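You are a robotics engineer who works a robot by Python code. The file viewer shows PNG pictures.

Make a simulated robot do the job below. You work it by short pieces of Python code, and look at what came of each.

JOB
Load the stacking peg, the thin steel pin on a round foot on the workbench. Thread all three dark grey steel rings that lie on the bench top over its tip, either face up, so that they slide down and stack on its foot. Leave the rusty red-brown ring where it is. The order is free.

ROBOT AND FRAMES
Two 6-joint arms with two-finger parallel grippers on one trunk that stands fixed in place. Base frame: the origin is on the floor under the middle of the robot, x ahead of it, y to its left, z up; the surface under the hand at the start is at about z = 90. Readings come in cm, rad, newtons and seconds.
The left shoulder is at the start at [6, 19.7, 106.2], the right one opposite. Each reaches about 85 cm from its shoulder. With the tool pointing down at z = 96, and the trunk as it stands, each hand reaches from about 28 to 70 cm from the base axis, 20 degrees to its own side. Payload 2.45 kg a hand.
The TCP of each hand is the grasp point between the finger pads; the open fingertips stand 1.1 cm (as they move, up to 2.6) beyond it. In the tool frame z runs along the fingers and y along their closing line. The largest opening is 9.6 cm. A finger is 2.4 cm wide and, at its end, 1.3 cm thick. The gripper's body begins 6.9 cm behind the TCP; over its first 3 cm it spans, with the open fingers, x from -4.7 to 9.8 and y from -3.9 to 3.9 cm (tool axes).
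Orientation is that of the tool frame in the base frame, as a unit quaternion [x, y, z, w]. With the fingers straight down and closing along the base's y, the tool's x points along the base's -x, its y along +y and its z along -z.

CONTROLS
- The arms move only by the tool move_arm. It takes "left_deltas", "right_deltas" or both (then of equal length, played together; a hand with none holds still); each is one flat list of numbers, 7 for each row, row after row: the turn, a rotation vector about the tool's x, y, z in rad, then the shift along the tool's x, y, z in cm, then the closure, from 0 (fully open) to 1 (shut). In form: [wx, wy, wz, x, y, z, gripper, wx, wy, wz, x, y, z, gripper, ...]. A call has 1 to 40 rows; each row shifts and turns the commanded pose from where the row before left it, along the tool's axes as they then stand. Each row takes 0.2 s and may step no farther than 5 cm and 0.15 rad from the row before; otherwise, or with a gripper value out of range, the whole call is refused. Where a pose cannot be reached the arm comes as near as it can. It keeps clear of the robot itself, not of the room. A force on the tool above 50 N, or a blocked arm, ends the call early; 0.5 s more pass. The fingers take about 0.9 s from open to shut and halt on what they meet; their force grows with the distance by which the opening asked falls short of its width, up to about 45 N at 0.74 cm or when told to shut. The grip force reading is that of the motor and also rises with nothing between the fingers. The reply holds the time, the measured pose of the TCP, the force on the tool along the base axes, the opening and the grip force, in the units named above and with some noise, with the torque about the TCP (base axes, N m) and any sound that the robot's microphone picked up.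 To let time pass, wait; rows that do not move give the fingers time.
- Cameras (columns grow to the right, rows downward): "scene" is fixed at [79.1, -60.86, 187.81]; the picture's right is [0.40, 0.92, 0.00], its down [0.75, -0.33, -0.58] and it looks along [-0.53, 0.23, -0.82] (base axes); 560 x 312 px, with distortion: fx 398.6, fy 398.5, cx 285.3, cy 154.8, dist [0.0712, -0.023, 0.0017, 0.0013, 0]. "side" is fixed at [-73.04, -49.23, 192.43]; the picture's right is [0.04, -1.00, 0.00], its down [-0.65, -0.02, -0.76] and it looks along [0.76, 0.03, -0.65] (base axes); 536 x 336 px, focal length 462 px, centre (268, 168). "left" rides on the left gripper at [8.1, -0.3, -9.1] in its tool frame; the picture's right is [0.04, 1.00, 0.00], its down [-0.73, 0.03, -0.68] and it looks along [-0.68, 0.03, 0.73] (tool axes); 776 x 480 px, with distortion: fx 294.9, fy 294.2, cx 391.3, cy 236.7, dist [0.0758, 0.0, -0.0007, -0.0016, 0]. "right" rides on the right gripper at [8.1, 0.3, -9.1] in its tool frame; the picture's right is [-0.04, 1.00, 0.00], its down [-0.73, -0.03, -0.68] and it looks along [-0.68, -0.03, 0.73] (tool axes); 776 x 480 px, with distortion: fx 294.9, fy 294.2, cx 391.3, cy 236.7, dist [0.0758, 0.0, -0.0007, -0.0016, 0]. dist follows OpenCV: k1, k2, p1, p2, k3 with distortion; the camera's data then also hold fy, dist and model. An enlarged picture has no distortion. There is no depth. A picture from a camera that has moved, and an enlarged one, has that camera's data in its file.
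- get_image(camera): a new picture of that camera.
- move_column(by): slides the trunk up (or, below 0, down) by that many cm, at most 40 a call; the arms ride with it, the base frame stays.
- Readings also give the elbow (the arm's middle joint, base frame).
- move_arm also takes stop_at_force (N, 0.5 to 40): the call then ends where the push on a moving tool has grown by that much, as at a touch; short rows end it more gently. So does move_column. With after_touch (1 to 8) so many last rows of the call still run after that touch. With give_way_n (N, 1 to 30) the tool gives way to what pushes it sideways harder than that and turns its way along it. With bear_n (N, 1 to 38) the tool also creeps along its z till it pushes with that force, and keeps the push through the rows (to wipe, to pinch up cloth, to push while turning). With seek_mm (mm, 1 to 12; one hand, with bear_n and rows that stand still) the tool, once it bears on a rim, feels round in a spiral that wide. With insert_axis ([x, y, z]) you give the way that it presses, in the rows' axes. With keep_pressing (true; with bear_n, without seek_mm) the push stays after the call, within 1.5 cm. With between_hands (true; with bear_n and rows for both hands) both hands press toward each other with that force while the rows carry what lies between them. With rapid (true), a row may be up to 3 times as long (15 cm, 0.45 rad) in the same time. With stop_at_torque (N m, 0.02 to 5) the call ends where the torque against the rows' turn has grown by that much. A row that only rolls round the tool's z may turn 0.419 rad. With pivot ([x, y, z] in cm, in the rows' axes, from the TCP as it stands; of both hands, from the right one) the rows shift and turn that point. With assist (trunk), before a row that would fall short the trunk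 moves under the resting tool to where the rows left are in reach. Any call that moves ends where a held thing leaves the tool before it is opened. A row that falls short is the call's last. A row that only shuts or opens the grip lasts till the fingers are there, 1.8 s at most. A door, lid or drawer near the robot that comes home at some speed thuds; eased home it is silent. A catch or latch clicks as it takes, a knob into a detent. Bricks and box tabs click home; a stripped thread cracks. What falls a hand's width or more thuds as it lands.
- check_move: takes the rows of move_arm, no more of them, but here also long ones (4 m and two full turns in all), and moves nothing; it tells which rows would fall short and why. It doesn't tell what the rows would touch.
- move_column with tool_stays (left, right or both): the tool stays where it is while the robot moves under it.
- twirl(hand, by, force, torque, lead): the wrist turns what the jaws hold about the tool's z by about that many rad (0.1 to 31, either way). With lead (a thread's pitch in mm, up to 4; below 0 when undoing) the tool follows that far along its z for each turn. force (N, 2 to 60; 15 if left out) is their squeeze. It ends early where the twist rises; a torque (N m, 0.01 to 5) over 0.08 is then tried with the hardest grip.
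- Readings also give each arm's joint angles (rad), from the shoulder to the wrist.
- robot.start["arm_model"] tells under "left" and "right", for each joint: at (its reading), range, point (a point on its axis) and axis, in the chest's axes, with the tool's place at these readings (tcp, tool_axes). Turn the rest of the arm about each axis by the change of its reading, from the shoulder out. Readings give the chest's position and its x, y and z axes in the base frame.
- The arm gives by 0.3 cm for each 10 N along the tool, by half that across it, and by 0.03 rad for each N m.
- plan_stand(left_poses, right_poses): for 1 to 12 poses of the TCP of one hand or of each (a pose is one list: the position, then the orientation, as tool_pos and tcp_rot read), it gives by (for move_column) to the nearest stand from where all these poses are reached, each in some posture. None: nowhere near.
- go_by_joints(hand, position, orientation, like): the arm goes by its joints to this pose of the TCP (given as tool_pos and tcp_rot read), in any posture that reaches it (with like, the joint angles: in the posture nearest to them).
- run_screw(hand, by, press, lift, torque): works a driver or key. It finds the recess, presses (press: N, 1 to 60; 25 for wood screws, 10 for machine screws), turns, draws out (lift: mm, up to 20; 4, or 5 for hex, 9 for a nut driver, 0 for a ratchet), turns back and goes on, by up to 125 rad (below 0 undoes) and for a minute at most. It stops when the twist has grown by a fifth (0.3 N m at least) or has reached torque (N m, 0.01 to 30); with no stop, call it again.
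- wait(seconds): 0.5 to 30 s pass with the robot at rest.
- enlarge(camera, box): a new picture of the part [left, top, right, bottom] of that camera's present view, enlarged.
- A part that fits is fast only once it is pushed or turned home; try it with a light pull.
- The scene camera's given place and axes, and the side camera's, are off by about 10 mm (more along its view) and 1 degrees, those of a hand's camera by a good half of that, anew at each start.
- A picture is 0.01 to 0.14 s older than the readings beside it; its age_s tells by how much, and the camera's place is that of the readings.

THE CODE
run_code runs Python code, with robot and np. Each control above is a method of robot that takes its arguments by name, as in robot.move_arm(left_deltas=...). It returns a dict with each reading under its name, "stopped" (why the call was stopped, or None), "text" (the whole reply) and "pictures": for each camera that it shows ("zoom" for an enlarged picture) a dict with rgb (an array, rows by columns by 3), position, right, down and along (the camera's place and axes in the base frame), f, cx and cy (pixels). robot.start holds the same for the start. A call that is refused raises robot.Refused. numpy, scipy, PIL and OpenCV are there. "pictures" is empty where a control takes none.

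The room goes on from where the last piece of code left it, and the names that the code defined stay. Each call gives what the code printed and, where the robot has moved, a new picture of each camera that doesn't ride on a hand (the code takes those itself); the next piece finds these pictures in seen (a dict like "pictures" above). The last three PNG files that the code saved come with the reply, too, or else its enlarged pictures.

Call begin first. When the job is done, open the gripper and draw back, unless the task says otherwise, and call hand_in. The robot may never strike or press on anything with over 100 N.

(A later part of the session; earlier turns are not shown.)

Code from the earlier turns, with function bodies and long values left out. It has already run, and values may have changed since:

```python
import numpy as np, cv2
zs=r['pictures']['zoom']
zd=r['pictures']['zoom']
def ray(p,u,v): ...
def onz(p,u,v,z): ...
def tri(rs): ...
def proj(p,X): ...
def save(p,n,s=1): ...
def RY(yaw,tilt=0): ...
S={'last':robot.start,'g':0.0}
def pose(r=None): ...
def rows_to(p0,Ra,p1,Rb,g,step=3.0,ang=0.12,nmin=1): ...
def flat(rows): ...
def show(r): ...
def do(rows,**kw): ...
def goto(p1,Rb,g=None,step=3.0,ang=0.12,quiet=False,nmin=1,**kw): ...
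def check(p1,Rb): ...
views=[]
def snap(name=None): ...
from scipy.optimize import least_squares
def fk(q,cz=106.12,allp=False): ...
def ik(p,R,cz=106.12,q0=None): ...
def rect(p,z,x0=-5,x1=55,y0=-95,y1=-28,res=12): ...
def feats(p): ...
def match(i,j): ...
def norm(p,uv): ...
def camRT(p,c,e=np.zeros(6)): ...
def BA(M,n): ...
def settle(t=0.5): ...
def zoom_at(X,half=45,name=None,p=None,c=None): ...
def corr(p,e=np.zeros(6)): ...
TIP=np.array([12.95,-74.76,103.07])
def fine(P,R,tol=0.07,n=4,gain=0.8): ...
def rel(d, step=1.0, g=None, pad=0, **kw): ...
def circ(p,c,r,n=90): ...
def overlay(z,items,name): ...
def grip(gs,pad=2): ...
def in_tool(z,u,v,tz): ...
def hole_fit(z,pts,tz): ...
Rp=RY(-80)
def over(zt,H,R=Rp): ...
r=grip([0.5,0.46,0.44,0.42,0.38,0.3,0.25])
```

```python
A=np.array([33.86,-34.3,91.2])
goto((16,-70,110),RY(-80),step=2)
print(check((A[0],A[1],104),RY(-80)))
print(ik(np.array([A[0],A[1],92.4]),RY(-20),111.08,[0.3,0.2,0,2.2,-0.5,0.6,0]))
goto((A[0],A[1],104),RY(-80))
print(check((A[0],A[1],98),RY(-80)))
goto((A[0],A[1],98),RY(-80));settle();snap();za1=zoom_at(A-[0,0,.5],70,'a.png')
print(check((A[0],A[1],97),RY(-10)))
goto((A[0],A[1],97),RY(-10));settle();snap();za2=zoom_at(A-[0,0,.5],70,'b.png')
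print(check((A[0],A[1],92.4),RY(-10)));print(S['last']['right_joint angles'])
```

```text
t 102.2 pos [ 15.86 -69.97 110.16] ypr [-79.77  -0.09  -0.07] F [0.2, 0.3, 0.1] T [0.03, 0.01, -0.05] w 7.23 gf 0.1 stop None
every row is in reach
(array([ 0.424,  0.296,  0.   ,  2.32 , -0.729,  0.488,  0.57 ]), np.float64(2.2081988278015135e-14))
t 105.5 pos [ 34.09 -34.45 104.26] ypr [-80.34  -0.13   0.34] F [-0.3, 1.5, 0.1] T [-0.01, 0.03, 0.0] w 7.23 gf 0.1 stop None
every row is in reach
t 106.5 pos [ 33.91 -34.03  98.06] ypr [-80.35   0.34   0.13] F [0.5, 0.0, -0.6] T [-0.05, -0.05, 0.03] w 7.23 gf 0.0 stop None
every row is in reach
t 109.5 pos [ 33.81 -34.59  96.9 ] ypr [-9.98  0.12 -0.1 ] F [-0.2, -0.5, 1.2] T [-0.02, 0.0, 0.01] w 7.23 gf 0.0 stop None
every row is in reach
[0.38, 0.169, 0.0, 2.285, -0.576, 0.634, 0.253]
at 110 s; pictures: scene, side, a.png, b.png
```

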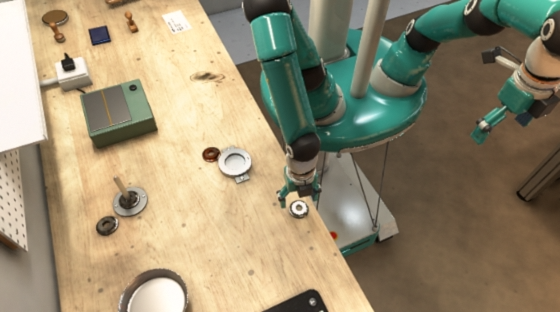

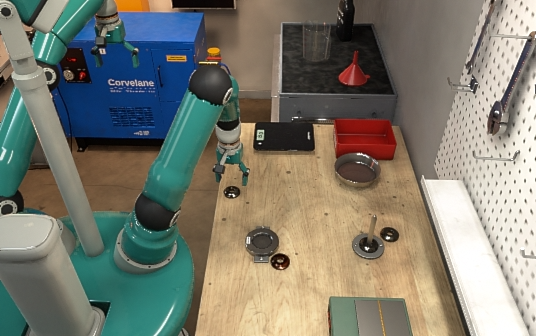

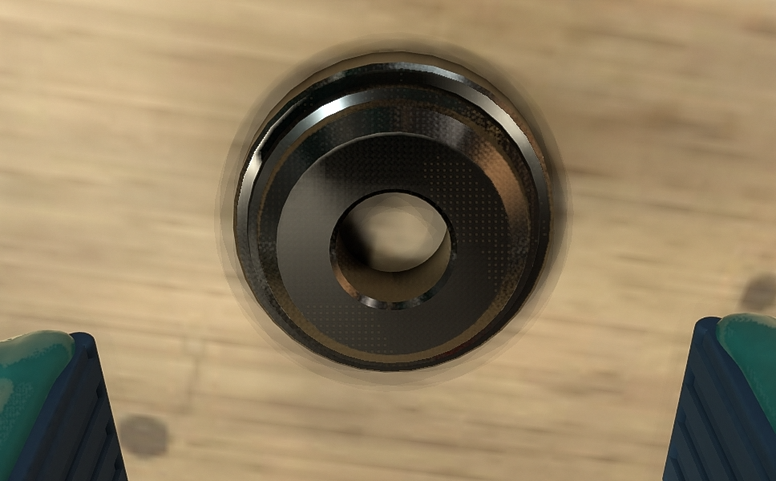

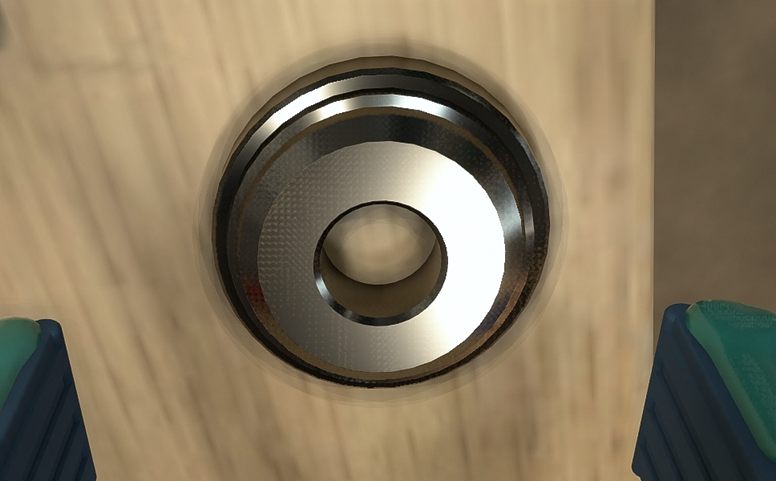

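```python
ra=[ray(corr(za1),394,249.5),ray(corr(za2),380.5,263)]
A,e=tri(ra);print(A,e,onz(corr(za1),394,249.5,91.2),onz(corr(za2),380.5,263,91.2))
Ra=RY(-10)
goto((A[0],A[1],94),Ra);fine((A[0],A[1],94),Ra)
r=rel((0,0,92.5-pose()[0][2]),step=0.25,stop_at_force=4)
fine((A[0],A[1],92.48),Ra,tol=0.1)
settle();snap('a.png')
```

```text
[ 33.994 -34.428  91.076] [0.105, 0.105] [ 33.912 -34.282  91.2  ] [ 34.02  -34.493  91.2  ]
t 111.3 pos [ 34.09 -34.4   93.97] ypr [-9.52 -0.02  0.23] F [0.0, -0.6, -0.4] T [-0.01, 0.0, 0.02] w 7.23 gf 0.1 stop None
t 114.3 pos [ 34.02 -34.66  94.02] ypr [-10.1    0.09   0.24] F [0.3, -0.7, -0.8] T [0.02, 0.01, 0.03] w 7.23 gf 0.1 stop None
t 116.2 pos [ 34.04 -34.44  92.4 ] ypr [-9.98  0.09  0.24] F [0.1, -0.5, -0.2] T [-0.02, -0.03, 0.03] w 7.23 gf 0.0 stop None
t 116.2 pos [ 34.04 -34.44  92.4 ] ypr [-9.98  0.09  0.24] F [0.1, -0.5, -0.2] T [-0.02, -0.03, 0.03] w 7.23 gf 0.0 stop None
at 117 s; pictures: scene, side, a.png
```

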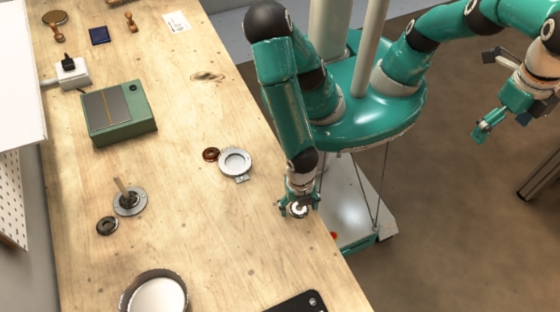

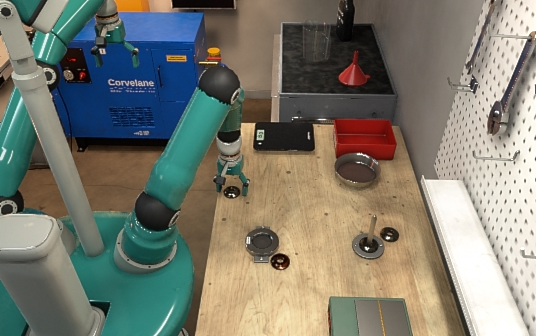

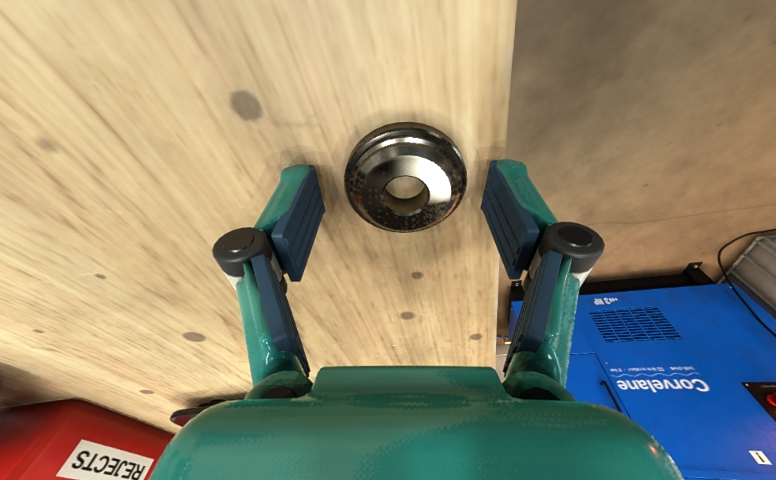

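```python
rel((0,0,0.06),pad=1)
grip([0.33,0.39,0.43,0.46,0.5,0.54,0.58])
settle();snap();g1=zoom_at(A,80,'a.png');pg=pose()
rel((0,0,3),step=0.5);r=settle();show(r)
snap();g2=zoom_at(A+[0,0,3],80,'b.png')
```

```text
t 117.2 pos [ 34.04 -34.45  92.42] ypr [-9.98  0.09  0.24] F [1.3, -0.2, -0.1] T [0.0, 0.03, -0.02] w 7.23 gf 0.0 stop None
t 120.0 pos [ 34.06 -34.47  92.44] ypr [-10.1    0.35  -0.08] F [0.8, 0.2, 0.5] T [-0.02, -0.03, 0.02] w 5.37 gf 43.3 stop None
t 122.0 pos [ 34.05 -34.38  95.51] ypr [-10.1    0.35  -0.08] F [0.6, 0.3, -1.3] T [0.04, -0.01, 0.03] w 5.37 gf 43.5 stop None
t 122.5 pos [ 34.05 -34.38  95.48] ypr [-10.1    0.34   0.03] F [-0.5, 1.0, -2.1] T [0.02, -0.01, 0.04] w 5.37 gf 43.5 stop None
at 123 s; pictures: scene, side, a.png, b.png
```

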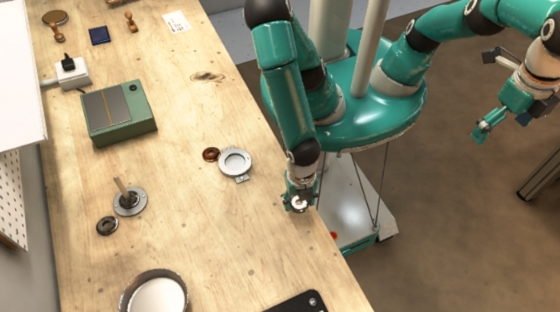

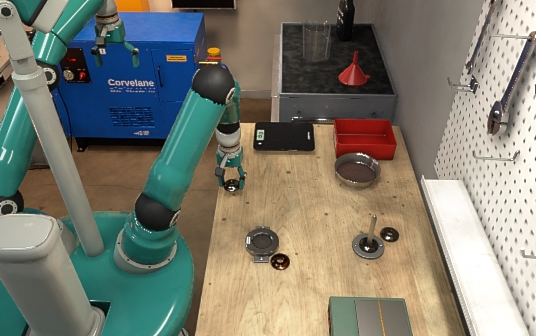

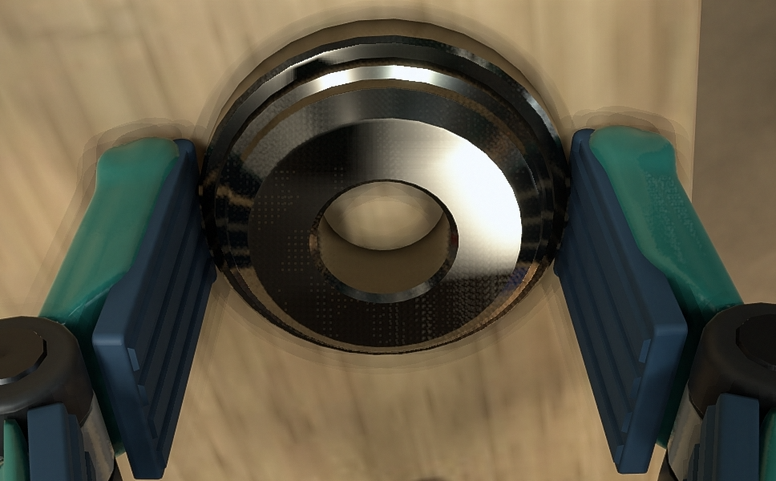

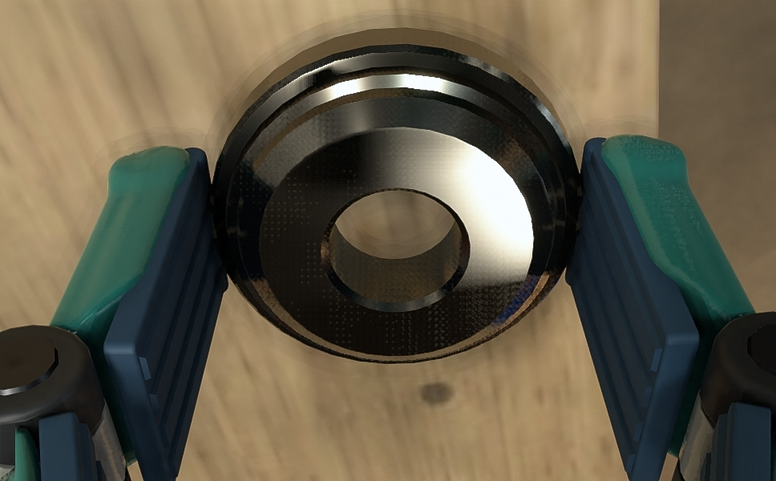

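```python
tz=1.27
h=hole_fit(g2,[(321,254),(470,246),(393,187),(397,312)],tz);print(h)
H=np.array([h[0],h[1],tz]);bias=np.array([0.03,-0.17,0])
goto((A[0],A[1]-2,108),RY(-10),step=2)
print(check(over(108,H),Rp))
goto(over(108,H)+bias,Rp,step=2)
goto(over(106.3,H)+bias,Rp,step=1);fine(over(106.3,H)+bias,Rp,tol=0.1,gain=0.6);settle();snap()
z=zoom_at(TIP+[0,0,1.5],80)
p,R=pose()
overlay(z,[(p+R@H,1.05,(255,0,0)),(TIP,0.25,(0,255,0)),([TIP[0],TIP[1],(p+R@H)[2]],0.67,(0,255,255))],'b.png')
```

```text
[-0.083  0.019  1.07 ]
t 124.5 pos [ 33.93 -36.53 108.14] ypr [-9.98 -0.09 -0.24] F [1.9, -0.7, -1.5] T [0.0, 0.02, 0.03] w 5.37 gf 43.8 stop None
every row is in reach
t 129.3 pos [ 12.99 -74.77 107.67] ypr [-79.93   0.09   0.07] F [0.5, 0.6, -1.0] T [0.0, -0.03, 0.0] w 5.37 gf 43.2 stop None
t 130.0 pos [ 12.89 -74.87 106.47] ypr [-79.86   0.07  -0.09] F [-0.6, -0.2, -1.3] T [0.02, 0.0, -0.01] w 5.37 gf 43.5 stop None
t 130.9 pos [ 12.98 -74.86 106.32] ypr [-79.86   0.07  -0.09] F [-0.6, 0.3, -2.9] T [-0.01, -0.02, 0.0] w 5.37 gf 43.8 stop None
at 131 s; pictures: scene, side, b.png
```

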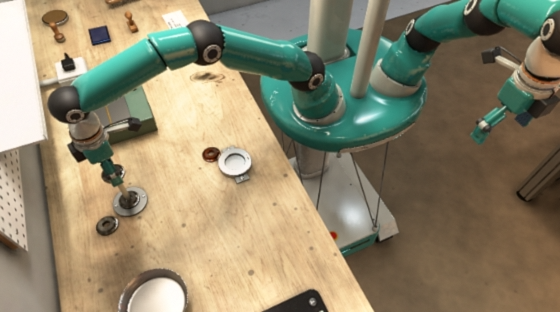

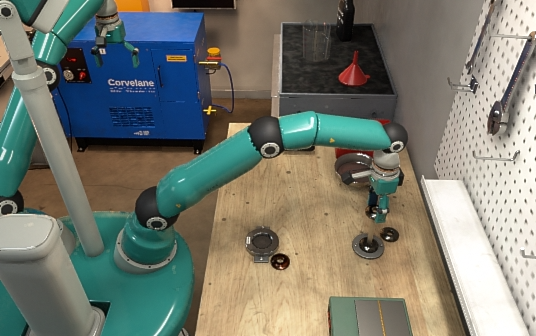

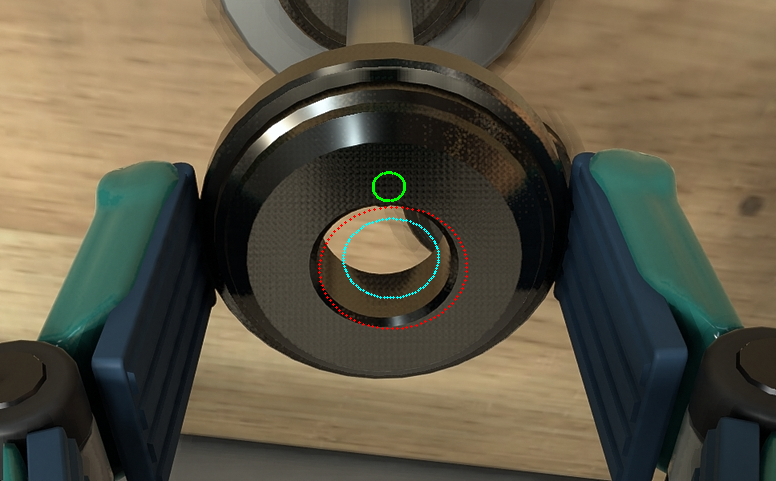

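```python
r=rel((0.05,0,-3.6),step=0.3,stop_at_force=4)
settle();show(S['last']);snap();z=zoom_at(TIP,80,'a.png')
```

```text
t 134.4 pos [ 12.93 -74.87 102.68] ypr [-79.86   0.07  -0.09] F [-0.4, 0.2, -0.9] T [-0.02, 0.0, 0.0] w 5.37 gf 44.0 stop None
t 134.9 pos [ 12.92 -74.87 102.73] ypr [-79.86   0.07  -0.09] F [0.0, 1.1, -2.8] T [-0.01, 0.0, 0.0] w 5.37 gf 43.6 stop None
at 135 s; pictures: scene, side, a.png
```

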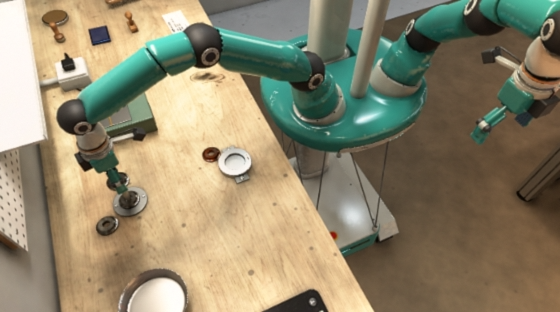

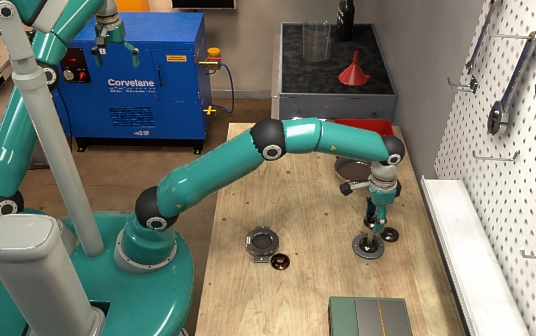

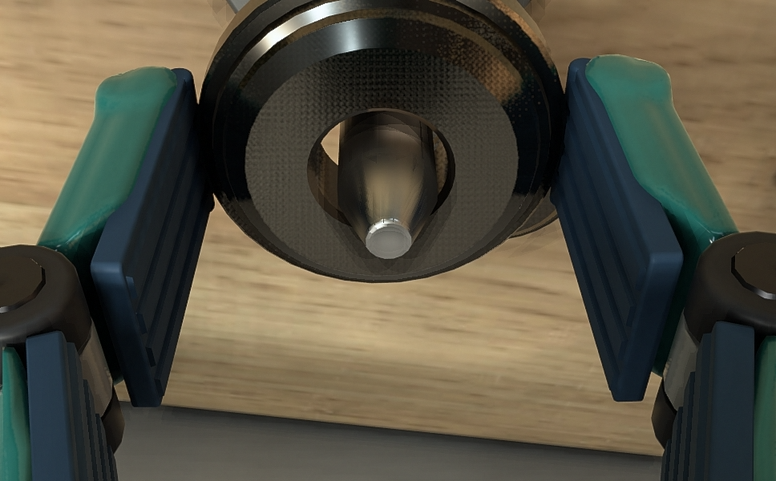

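```python
r=rel((0.08,0,96.95-pose()[0][2]),step=0.4,stop_at_force=4)
if not r['stopped']:
    settle();show(S['last'])
    r=grip([0.5,0.46,0.44,0.42,0.38,0.3,0.25]);print([l for l in r['text'].split('\n') if 'sound' in l or 'heard' in l])
    settle();snap('a.png')
    rel((0,0,11),step=1.5);settle();snap();z=zoom_at([TIP[0],TIP[1],92],70,'b.png')
```

```text
t 138.3 pos [ 13.15 -74.88  96.8 ] ypr [-79.86   0.07  -0.09] F [-0.5, -0.3, -3.3] T [-0.01, 0.02, 0.03] w 5.37 gf 43.6 stop None
t 138.8 pos [ 13.15 -74.86  96.83] ypr [-79.86   0.07  -0.09] F [-0.2, 0.2, -0.9] T [0.01, -0.01, 0.01] w 5.37 gf 44.1 stop None
t 141.5 pos [ 13.15 -74.86  96.81] ypr [-79.86  -0.41  -0.04] F [0.5, -1.2, -0.1] T [0.0, 0.01, 0.03] w 7.17 gf 0.1 stop None
[]
t 144.2 pos [ 13.18 -74.79 107.81] ypr [-79.86  -0.41  -0.04] F [-0.4, 1.0, -1.4] T [0.03, 0.03, -0.03] w 7.17 gf 0.1 stop None
at 145 s; pictures: scene, side, a.png, b.png
```

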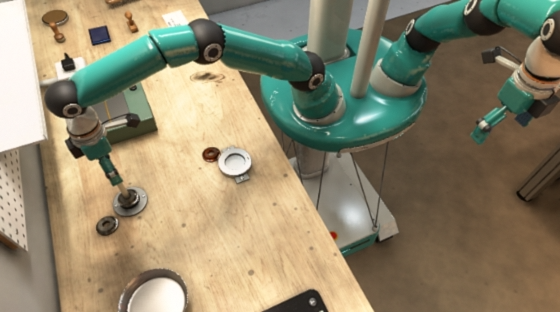

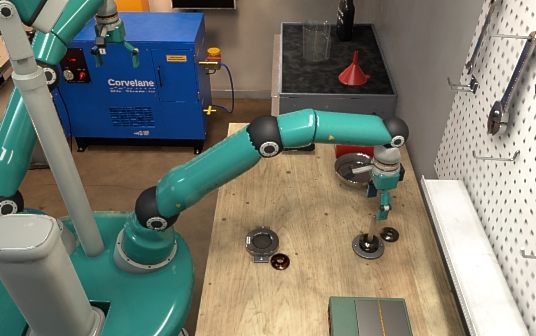

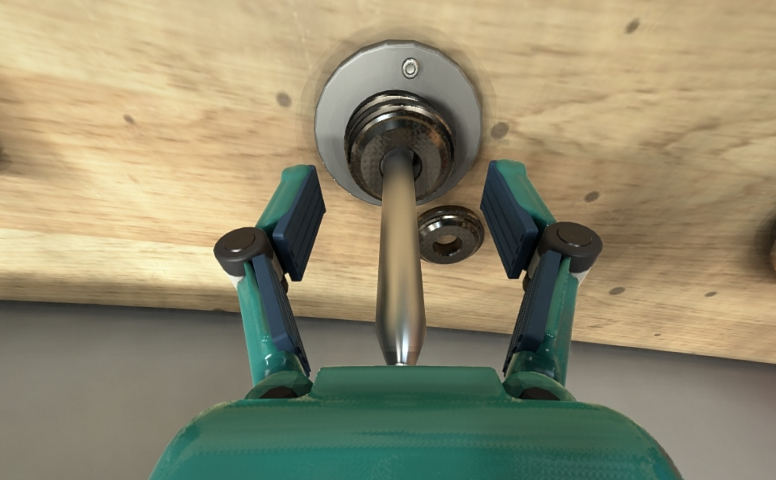

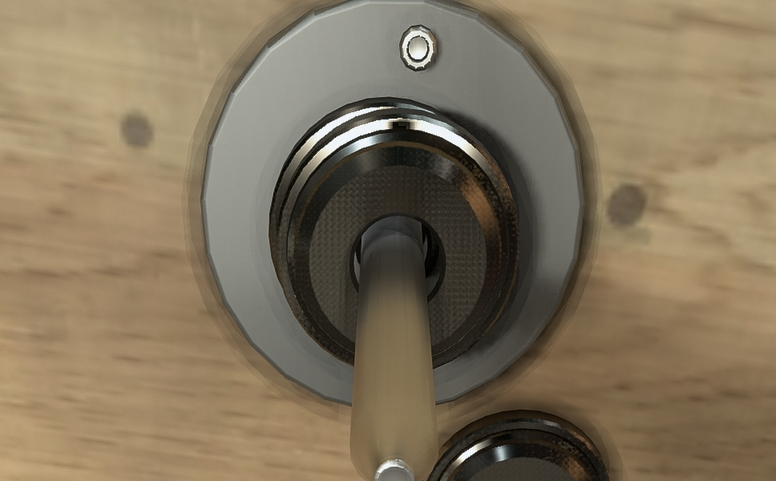

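```python
C=np.array([17.54,-81.6,91.2])
print('shelf corner',tri([ray(robot.start['pictures']['scene'],47,138),ray(robot.start['pictures']['side'],422,177)]))
v=corr(views[3]);print('bench far edge',onz(v,400,247,90),onz(v,600,259,90))
v=corr(views[8]);print('bench far edge',onz(v,420,268,90),onz(v,700,122,90))
for yaw,q7 in [(124,-2.7),(135,-2.5),(80,2.8)]:
  for tilt in [0,3,5,7,9]:
    out=[]
    for zt in [92.45,95,98]:
        R=RY(yaw,tilt);P=np.array([C[0],C[1],zt-1.9])-R[:,2]*1.9
        q,e=ik(P,R,111.1,[1.36,0.8,0,0.6,0,1.3,q7]);out.append((round(q[3],2),round(e,2)))
    R=RY(yaw,tilt);P=np.array([C[0],C[1],90.55])-R[:,2]*1.9
    print(yaw,tilt,R[:,2].round(2),out,'q7',q[6].round(2),'tip in tool',(R.T@(TIP-P)).round(1))
save(robot.enlarge(camera='side',box=[335,125,435,225])['pictures']['zoom'],'a.png',1.6)
save(robot.enlarge(camera='scene',box=[30,85,190,195])['pictures']['zoom'],'b.png',1.6)
save(robot.enlarge(camera='scene',box=[440,40,560,150])['pictures']['zoom'],'c.png',1.6)
```

```text
shelf corner (array([ 11.417, -84.457, 119.687]), [1.429, 1.429])
bench far edge [ 15.673 -94.111  90.   ] [ 47.474 -94.846  90.   ]
bench far edge [ -1.253 -94.345  90.   ] [ 31.401 -94.698  90.   ]
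124 0 [ 0.  0. -1.] [(np.float64(1.13), np.float64(10.35)), (np.float64(1.12), np.float64(10.64)), (np.float64(1.11), np.float64(11.02))] q7 -3.0 tip in tool [ -8.2  -0.  -10.6]
124 3 [ 0.03 -0.04 -1.  ] [(np.float64(1.19), np.float64(9.92)), (np.float64(1.18), np.float64(10.22)), (np.float64(1.17), np.float64(10.6))] q7 -3.0 tip in tool [ -7.6  -0.  -11. ]
124 5 [ 0.05 -0.07 -1.  ] [(np.float64(1.22), np.float64(9.64)), (np.float64(1.22), np.float64(9.95)), (np.float64(1.2), np.float64(10.33))] q7 -3.0 tip in tool [ -7.1  -0.  -11.3]
124 7 [ 0.07 -0.1  -0.99] [(np.float64(1.26), np.float64(9.37)), (np.float64(1.26), np.float64(9.68)), (np.float64(1.24), np.float64(10.07))] q7 -3.0 tip in tool [ -6.7  -0.  -11.5]
124 9 [ 0.09 -0.13 -0.99] [(np.float64(1.3), np.float64(9.11)), (np.float64(1.29), np.float64(9.42)), (np.float64(1.28), np.float64(9.82))] q7 -3.0 tip in tool [ -6.2  -0.  -11.8]
135 0 [ 0.  0. -1.] [(np.float64(1.34), np.float64(12.9)), (np.float64(1.34), np.float64(13.31)), (np.float64(1.33), np.float64(13.82))] q7 -3.0 tip in tool [ -8.1  -1.6 -10.6]
135 3 [ 0.04 -0.04 -1.  ] [(np.float64(1.38), np.float64(12.48)), (np.float64(1.38), np.float64(12.91)), (np.float64(1.37), np.float64(13.43))] q7 -3.0 tip in tool [ -7.4  -1.6 -11. ]
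135 5 [ 0.06 -0.06 -1.  ] [(np.float64(1.41), np.float64(12.22)), (np.float64(1.41), np.float64(12.65)), (np.float64(1.4), np.float64(13.18))] q7 -3.0 tip in tool [ -7.   -1.6 -11.3]
135 7 [ 0.09 -0.09 -0.99] [(np.float64(1.44), np.float64(11.95)), (np.float64(1.44), np.float64(12.39)), (np.float64(1.43), np.float64(12.92))] q7 -3.0 tip in tool [ -6.5  -1.6 -11.5]
135 9 [ 0.11 -0.11 -0.99] [(np.float64(1.47), np.float64(11.69)), (np.float64(1.47), np.float64(12.13)), (np.float64(1.46), np.float64(12.68))] q7 -3.0 tip in tool [ -6.   -1.6 -11.7]
80 0 [ 0.  0. -1.] [(np.float64(1.05), np.float64(10.95)), (np.float64(1.04), np.float64(11.23)), (np.float64(1.02), np.float64(11.59))] q7 3.0 tip in tool [ -5.9   5.7 -10.6]
80 3 [-0.01 -0.05 -1.  ] [(np.float64(1.12), np.float64(10.57)), (np.float64(1.11), np.float64(10.86)), (np.float64(1.09), np.float64(11.23))] q7 3.0 tip in tool [ -5.3   5.7 -10.9]
80 5 [-0.02 -0.09 -1.  ] [(np.float64(1.17), np.float64(10.33)), (np.float64(1.16), np.float64(10.63)), (np.float64(1.14), np.float64(10.99))] q7 3.0 tip in tool [ -4.8   5.7 -11.1]
80 7 [-0.02 -0.12 -0.99] [(np.float64(1.21), np.float64(10.09)), (np.float64(1.2), np.float64(10.39)), (np.float64(1.18), np.float64(10.76))] q7 3.0 tip in tool [ -4.4   5.7 -11.3]
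80 9 [-0.03 -0.15 -0.99] [(np.float64(1.26), np.float64(9.85)), (np.float64(1.25), np.float64(10.16)), (np.float64(1.23), np.float64(10.54))] q7 3.0 tip in tool [ -3.9   5.7 -11.4]
at 145 s; pictures: a.png, b.png, c.png
```

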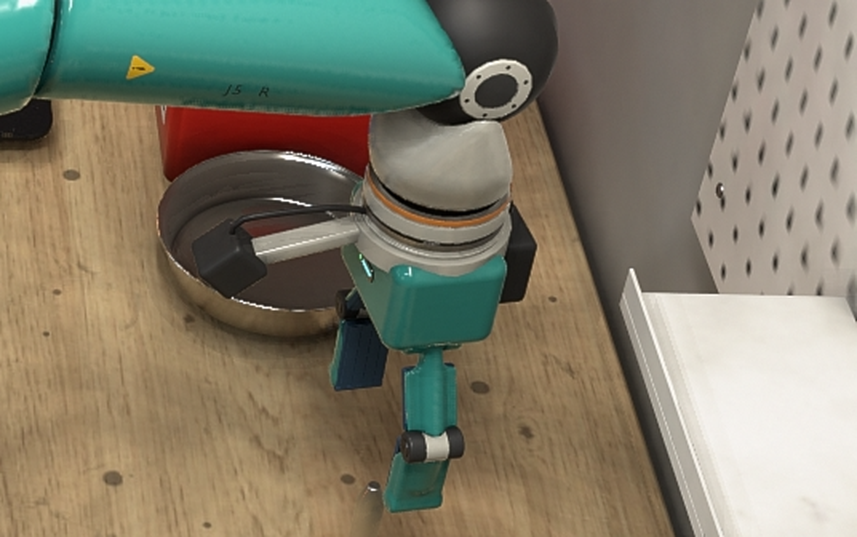

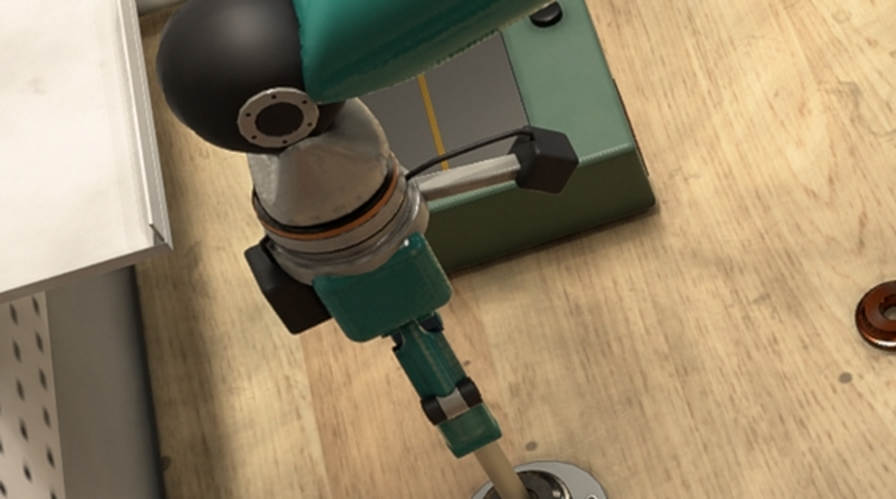

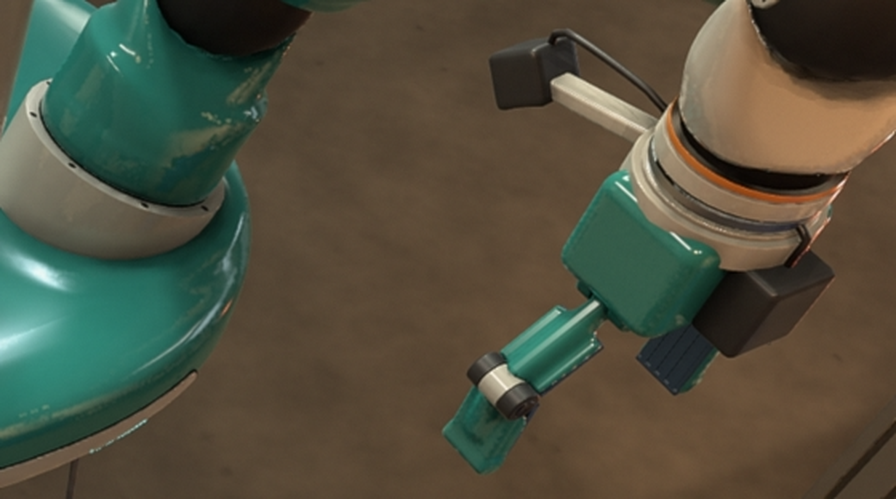

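```python
Wp=np.array([[33.99,-34.43,91.2],[39.6,-59.58,91.2],[17.54,-81.6,91.2],TIP])
def calfix(z,uv):
    def f(c):
        R,t=camRT(z,c);q=dict(z);q['right'],q['down'],q['along']=R.T;q['position']=t
        return np.r_[((proj(q,Wp)-uv)/1.5).ravel(),c[:3]/1.2,c[3:]/0.02]
    s=least_squares(f,np.zeros(6));print(s.x,s.fun[:8]);return s.x
cs=calfix(zs,np.array([(461,153),(300,263),(88,184),(104,90)]));cd=calfix(zd,np.array([(68,97),(256,72),(448,199),(412,157)]))
def cf(z,c):
    R,t=camRT(z,c);q=dict(z);q['right'],q['down'],q['along']=R.T;q['position']=t;return q
za=cf(robot.enlarge(camera='side',box=[335,125,435,225])['pictures']['zoom'],cd)
zb_=cf(robot.enlarge(camera='scene',box=[30,85,190,195])['pictures']['zoom'],cs)
for a,b in [((632,268),(155,228)),((632,268),(172,247)),((642,294),(155,228)),((622,300),(172,247))]:
    print(tri([ray(za,a[0]/1.6,a[1]/1.6),ray(zb_,b[0]/1.6,b[1]/1.6)]))
for tilt in [-3,-5,-7]:
    R=RY(-90,tilt)
    for P in [np.array([C[0],C[1],zt-1.9])-R[:,2]*1.9 for zt in (92.45,95.5)]+[np.array([26,-75,97]),np.array([26,-73,108])]:
        q,e=ik(P,R,111.1,[1.36,0.8,0,0.6,0,1.3,0]);print(tilt,P,q.round(2),round(e,2),'wrist',fk(q,111.1,True)[5],'tip',(R.T@(TIP-P)).round(1))
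```

```text
[ 0.344 -0.02   1.168  0.01   0.022  0.009] [-0.175  0.073 -0.008 -0.035  0.121 -0.51   0.095  0.451]
[-0.38   0.029  0.854 -0.005  0.007  0.005] [ 0.063 -0.016  0.479  0.206 -0.05  -0.108 -0.44  -0.052]
(array([ 10.003, -82.963, 120.146]), [0.041, 0.041])
(array([ 10.672, -82.935, 119.462]), [0.362, 0.362])
(array([  9.163, -83.306, 119.36 ]), [0.113, 0.113])
(array([  9.807, -82.892, 118.446]), [0.001, 0.001])
-3 [ 17.54  -81.501  92.447] [ 1.37  0.94  0.    0.51 -0.08  1.3   0.21] 0.0 wrist [ 17.54  -80.34  114.577] tip [  6.2  -4.6 -11. ]
-3 [ 17.54  -81.501  95.497] [ 1.36  0.92  0.    0.45 -0.08  1.38  0.21] 0.0 wrist [ 17.541 -80.34  117.627] tip [ 6.3 -4.6 -7.9]
-3 [ 26 -75  97] [ 1.18  0.66  0.    0.97 -0.17  1.14  0.43] 0.0 wrist [ 25.999 -73.84  119.13 ] tip [ -0.1 -13.   -6.1]
-3 [ 26 -73 108] [ 1.13  0.51  0.    0.9  -0.17  1.37  0.44] 0.0 wrist [ 25.999 -71.84  130.13 ] tip [ -1.5 -13.    5. ]
-5 [ 17.54  -81.434  92.443] [ 1.36  0.87  0.    0.66 -0.09  1.18  0.22] 0.0 wrist [ 17.54  -79.502 114.518] tip [  5.7  -4.6 -11.2]
-5 [ 17.54  -81.434  95.493] [ 1.36  0.84  0.    0.62 -0.09  1.25  0.22] 0.0 wrist [ 17.54  -79.502 117.568] tip [ 6.  -4.6 -8.1]
-5 [ 26 -75  97] [ 1.17  0.64  0.    1.03 -0.19  1.08  0.45] 0.0 wrist [ 25.999 -73.068 119.076] tip [ -0.3 -13.1  -6.1]
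-5 [ 26 -73 108] [ 1.12  0.48  0.    0.97 -0.19  1.3   0.46] 0.0 wrist [ 25.999 -71.068 130.076] tip [ -1.3 -13.1   5.1]
-7 [ 17.54  -81.368  92.436] [ 1.36  0.82  0.    0.77 -0.11  1.09  0.24] 0.0 wrist [ 17.54  -78.667 114.431] tip [  5.3  -4.6 -11.4]
-7 [ 17.54  -81.368  95.486] [ 1.36  0.78  0.    0.74 -0.11  1.16  0.23] 0.0 wrist [ 17.54  -78.667 117.481] tip [ 5.6 -4.6 -8.3]
-7 [ 26 -75  97] [ 1.17  0.61  0.    1.09 -0.21  1.01  0.48] 0.0 wrist [ 25.999 -72.299 118.995] tip [ -0.5 -13.   -6.1]
-7 [ 26 -73 108] [ 1.12  0.45  0.    1.03 -0.21  1.24  0.48] 0.0 wrist [ 25.999 -70.299 129.995] tip [ -1.1 -13.    5.1]
at 145 s; pictures: 218_zoom.png, 219_zoom.png
```

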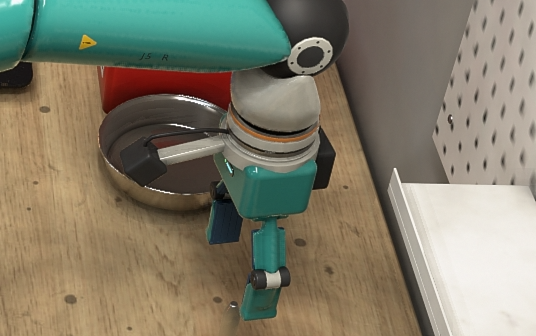

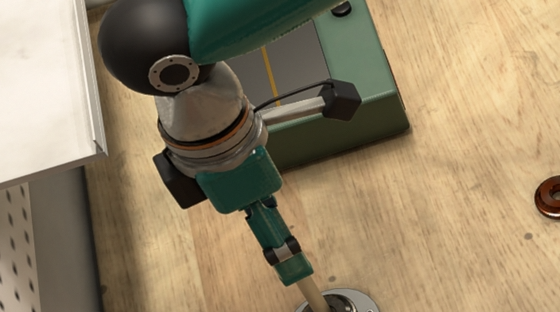

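```python
Rc=RY(-90,-4)
def atC(zt,C): return np.array([C[0],C[1],zt-1.9])-Rc[:,2]*1.9
goto((26,-73,108),Rc,step=2,g=0.28)
print(check((26,-76,97),Rc))
goto((26,-76,97),Rc,step=2)
print(check(atC(95.5,C),Rc))
goto((21.5,-81,95.7),Rc,step=1,stop_at_force=5);settle();snap('a.png');zc1=zoom_at(C-[0,0,.5],70,'b.png')
```

```text
t 146.6 pos [ 26.   -73.13 107.94] ypr [-90.31   0.5   -3.73] F [0.0, -0.3, -0.9] T [0.0, -0.02, -0.01] w 6.88 gf 0.1 stop None
every row is in reach
t 148.2 pos [ 26.06 -76.08  96.96] ypr [-89.93  -0.25  -3.97] F [-0.1, 0.6, -0.1] T [0.02, -0.02, -0.02] w 6.88 gf 0.0 stop None
every row is in reach
t 151.4 pos [ 21.46 -80.89  95.65] ypr [-89.93  -0.25  -3.97] F [-0.6, 0.8, -0.1] T [0.0, -0.01, 0.03] w 6.88 gf 0.0 stop None
at 152 s; pictures: scene, side, a.png, b.png
```

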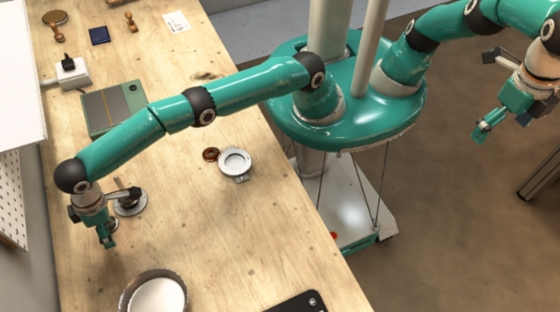

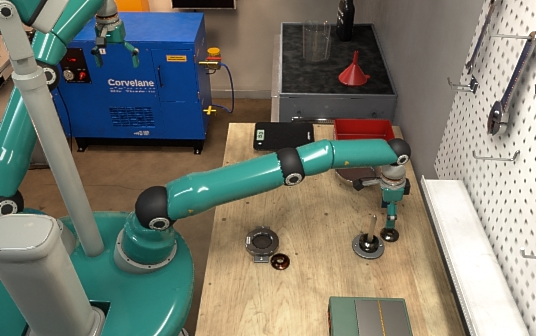

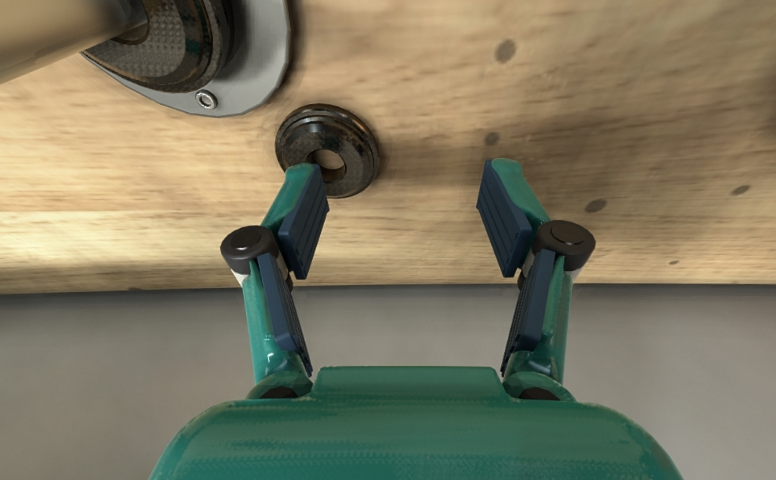

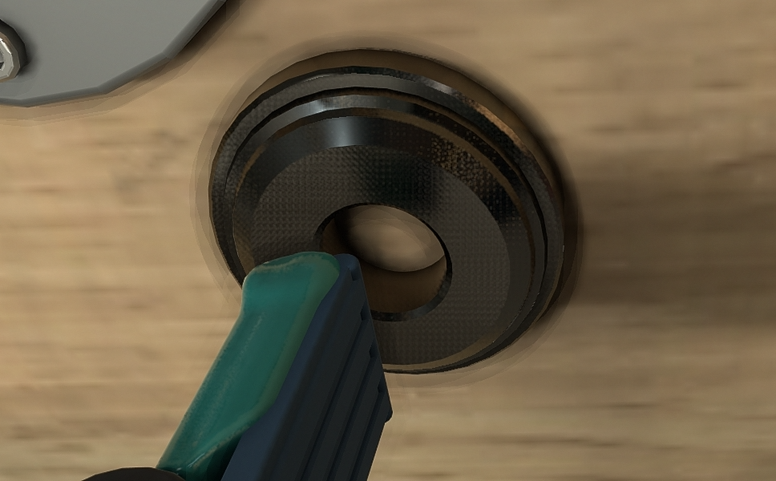

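```python
c1=onz(corr(zc1),384,262,91.2);print(c1)
C=np.array([(c1[0]+17.54)/2,(c1[1]-81.6)/2,91.2])
r=goto(atC(94.5,C),Rc,step=0.6,stop_at_force=4)
if not r['stopped']: fine(atC(94.5,C),Rc,tol=0.1,gain=0.6)
settle();snap('a.png');zc2=zoom_at(C-[0,0,.5],70)
overlay(zc2,[(C,1.05,(255,0,0))],'b.png')
```

```text
[ 17.625 -81.679  91.2  ]
t 154.0 pos [ 17.49 -81.61  94.73] ypr [-90.08   0.    -4.05] F [0.2, 0.5, 0.1] T [-0.03, 0.03, 0.0] w 6.88 gf 0.1 stop None
t 154.4 pos [ 17.6  -81.47  94.43] ypr [-90.08   0.16  -4.05] F [-1.4, 0.2, 0.5] T [0.0, 0.0, -0.02] w 6.88 gf 0.1 stop None
at 155 s; pictures: scene, side, a.png, b.png
```

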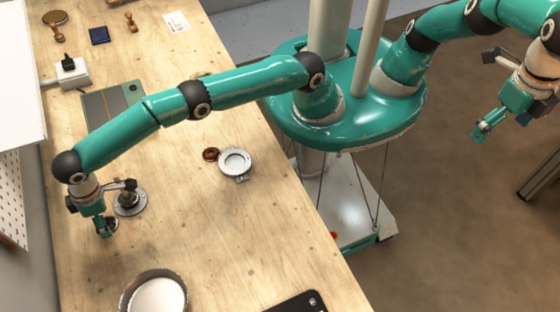

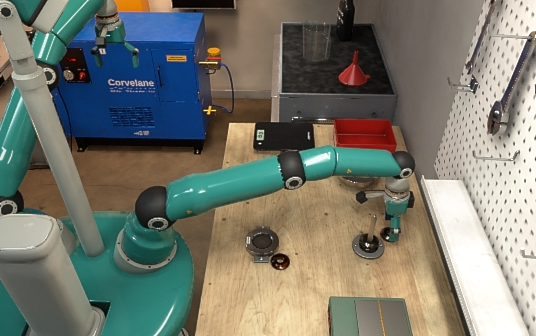

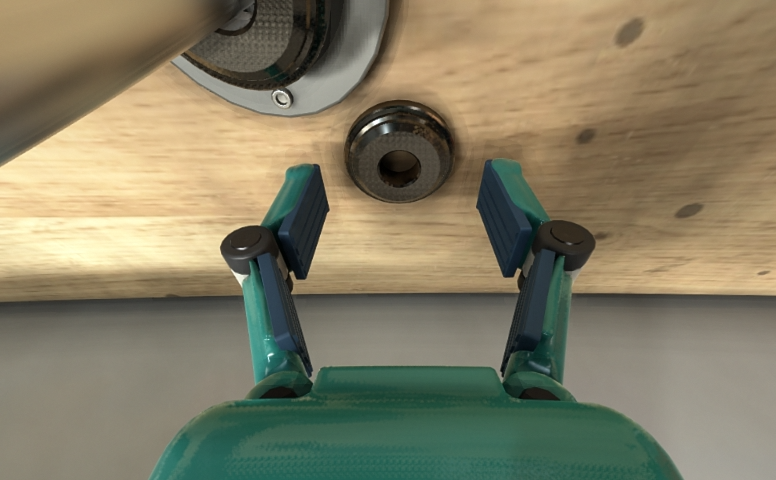

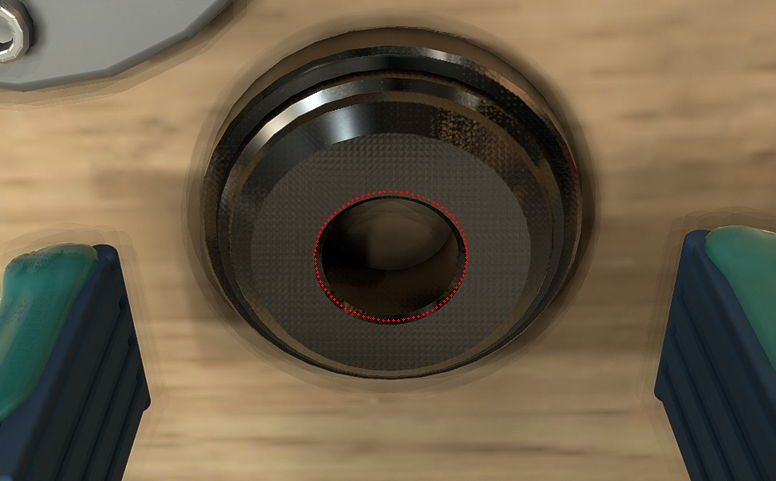

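```python
r=rel((-0.05,-0.05,92.52-pose()[0][2]),step=0.25,stop_at_force=4)
settle();show(S['last']);snap('c.png')
if not r['stopped'] and abs(pose()[0][2]-92.5)<0.12:
    grip([0.33,0.39,0.43,0.46,0.5,0.54,0.58])
    settle();snap();g1=zoom_at(C,80,'a.png');pg=pose()
    rel((0,0,2),step=0.5);r=settle();show(r)
    snap();g2=zoom_at(C+[0,0,2],80,'b.png')
```

```text
t 157.0 pos [ 17.56 -81.48  92.6 ] ypr [-90.08   0.16  -4.05] F [0.0, -0.8, 0.4] T [0.0, -0.01, 0.0] w 6.88 gf 0.0 stop None
t 157.5 pos [ 17.56 -81.47  92.63] ypr [-90.08   0.16  -4.05] F [0.3, -0.2, -0.1] T [-0.01, -0.02, 0.01] w 6.88 gf 0.1 stop None
at 158 s; pictures: scene, side, c.png
```

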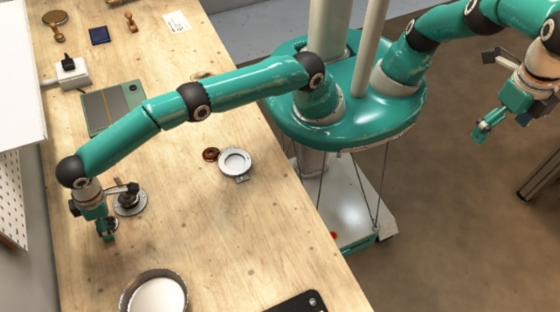

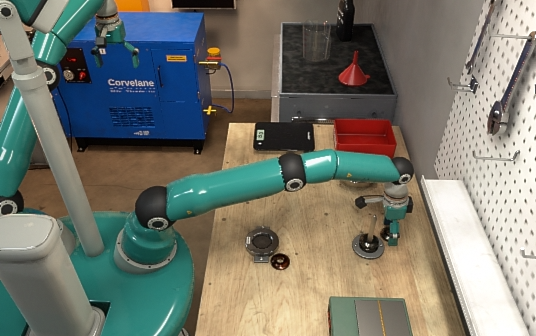

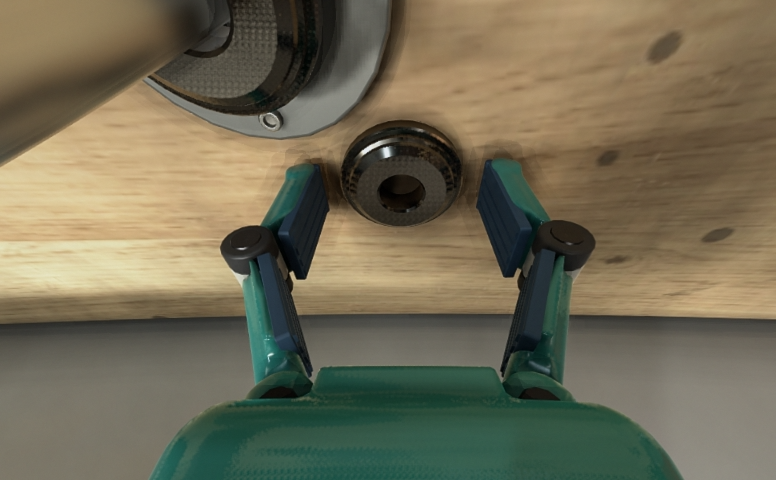

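```python
rel((0,0,-0.13),pad=1)
grip([0.34,0.39,0.43,0.46,0.5,0.54,0.58])
settle();snap();g1=zoom_at(C,80,'a.png');pg=pose()
rel((0,0,2),step=0.5);r=settle();show(r)
snap();g2=zoom_at(C+[0,0,2],80,'b.png')
```

```text
t 158.0 pos [ 17.65 -81.58  92.37] ypr [-90.08   0.16  -4.05] F [0.4, -0.9, 0.0] T [0.01, -0.04, 0.0] w 6.88 gf 0.0 stop None
t 160.6 pos [ 17.74 -81.48  92.47] ypr [-90.08   0.16  -4.05] F [-0.9, -2.1, 1.7] T [0.0, -0.04, 0.0] w 5.36 gf 43.4 stop None
t 162.2 pos [ 17.58 -81.49  94.38] ypr [-89.99   0.16  -3.89] F [0.0, -0.9, -1.1] T [-0.01, 0.03, -0.03] w 5.36 gf 43.2 stop None
t 162.7 pos [ 17.59 -81.51  94.37] ypr [-90.08   0.16  -4.05] F [0.1, -0.8, -1.0] T [0.03, 0.01, 0.01] w 5.36 gf 43.4 stop None
at 163 s; pictures: scene, side, a.png, b.png
```

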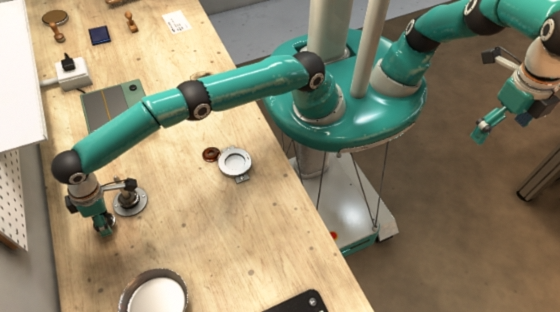

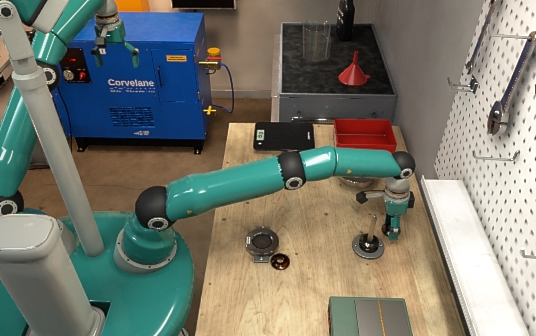

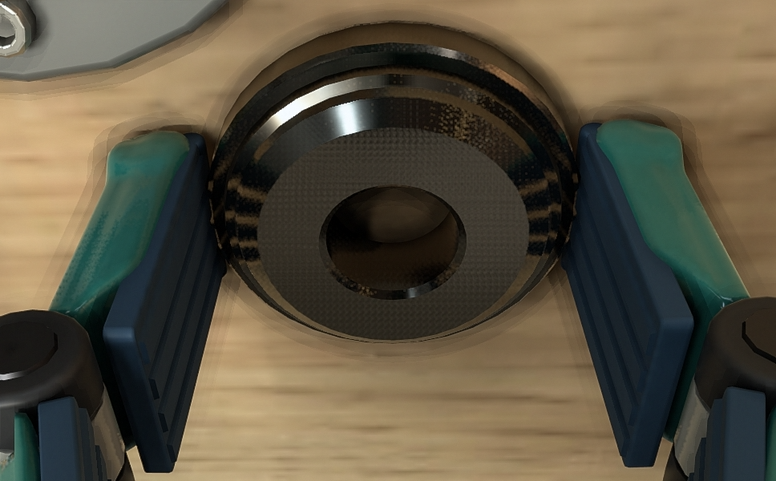

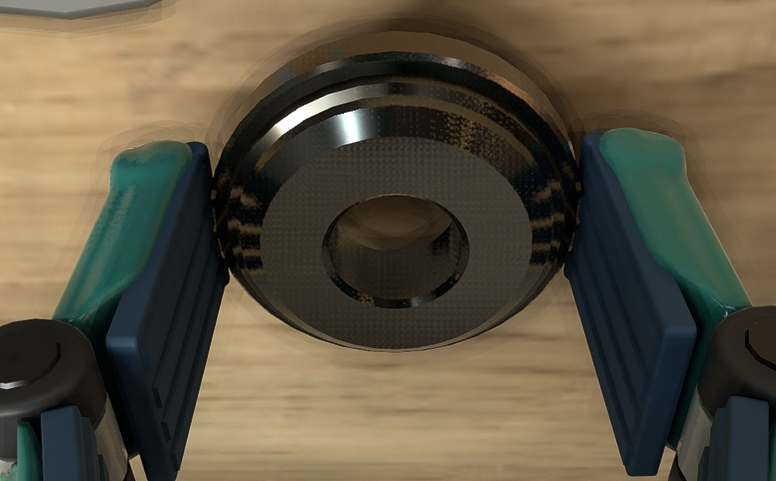

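```python
h=hole_fit(g2,[(322,254),(470,248),(394,193),(398,309)],1.27);print(h, in_tool(g2,396,249,1.27))
H=np.array([h[0],h[1],1.27])
goto((22,-80.5,95.5),Rc,step=1,stop_at_force=5)
goto((26,-75,98),Rc,step=1.5)
goto((25,-73,107.5),Rc,step=2)
T=over(107.5,H,Rc)+bias;print(T,check(T,Rc))
goto(T,Rc,step=1.5)
T=over(106.3,H,Rc)+bias
goto(T,Rc,step=1);fine(T,Rc,tol=0.1,gain=0.6);settle();snap()
z=zoom_at(TIP+[0,0,1.5],80)
p,R=pose()
overlay(z,[(p+R@H,1.05,(255,0,0)),(TIP,0.25,(0,255,0)),([TIP[0],TIP[1],(p+R@H)[2]],0.67,(0,255,255))],'b.png')
```

```text
[-0.352  0.069  1.047] [-0.263  0.072  1.27 ]
t 165.1 pos [ 22.   -80.48  95.48] ypr [-89.99   0.4   -4.13] F [-0.3, 0.9, -1.4] T [0.04, 0.02, -0.01] w 5.36 gf 43.2 stop None
t 166.5 pos [ 26.05 -74.99  97.98] ypr [-90.09  -0.32  -3.89] F [0.7, 1.6, -2.2] T [0.01, -0.01, -0.05] w 5.36 gf 43.6 stop None
t 167.9 pos [ 24.99 -73.07 107.54] ypr [-90.08   0.08  -3.81] F [0.8, -0.5, -2.5] T [0.02, 0.01, 0.0] w 5.36 gf 43.2 stop None
[ 12.911 -74.49  107.5  ] every row is in reach
t 170.1 pos [ 12.9  -74.62 107.56] ypr [-89.91   0.16  -4.22] F [0.1, -0.5, -2.1] T [0.01, 0.02, 0.01] w 5.36 gf 42.7 stop None
t 170.9 pos [ 12.72 -74.54 106.23] ypr [-90.    -0.08  -3.81] F [-0.3, 0.1, -1.8] T [-0.04, -0.03, 0.01] w 5.36 gf 43.0 stop None
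t 173.2 pos [ 12.98 -74.47 106.3 ] ypr [-90.09  -0.16  -4.05] F [0.8, 0.5, -1.0] T [0.0, 0.0, -0.02] w 5.36 gf 43.4 stop None
at 174 s; pictures: scene, side, b.png
```

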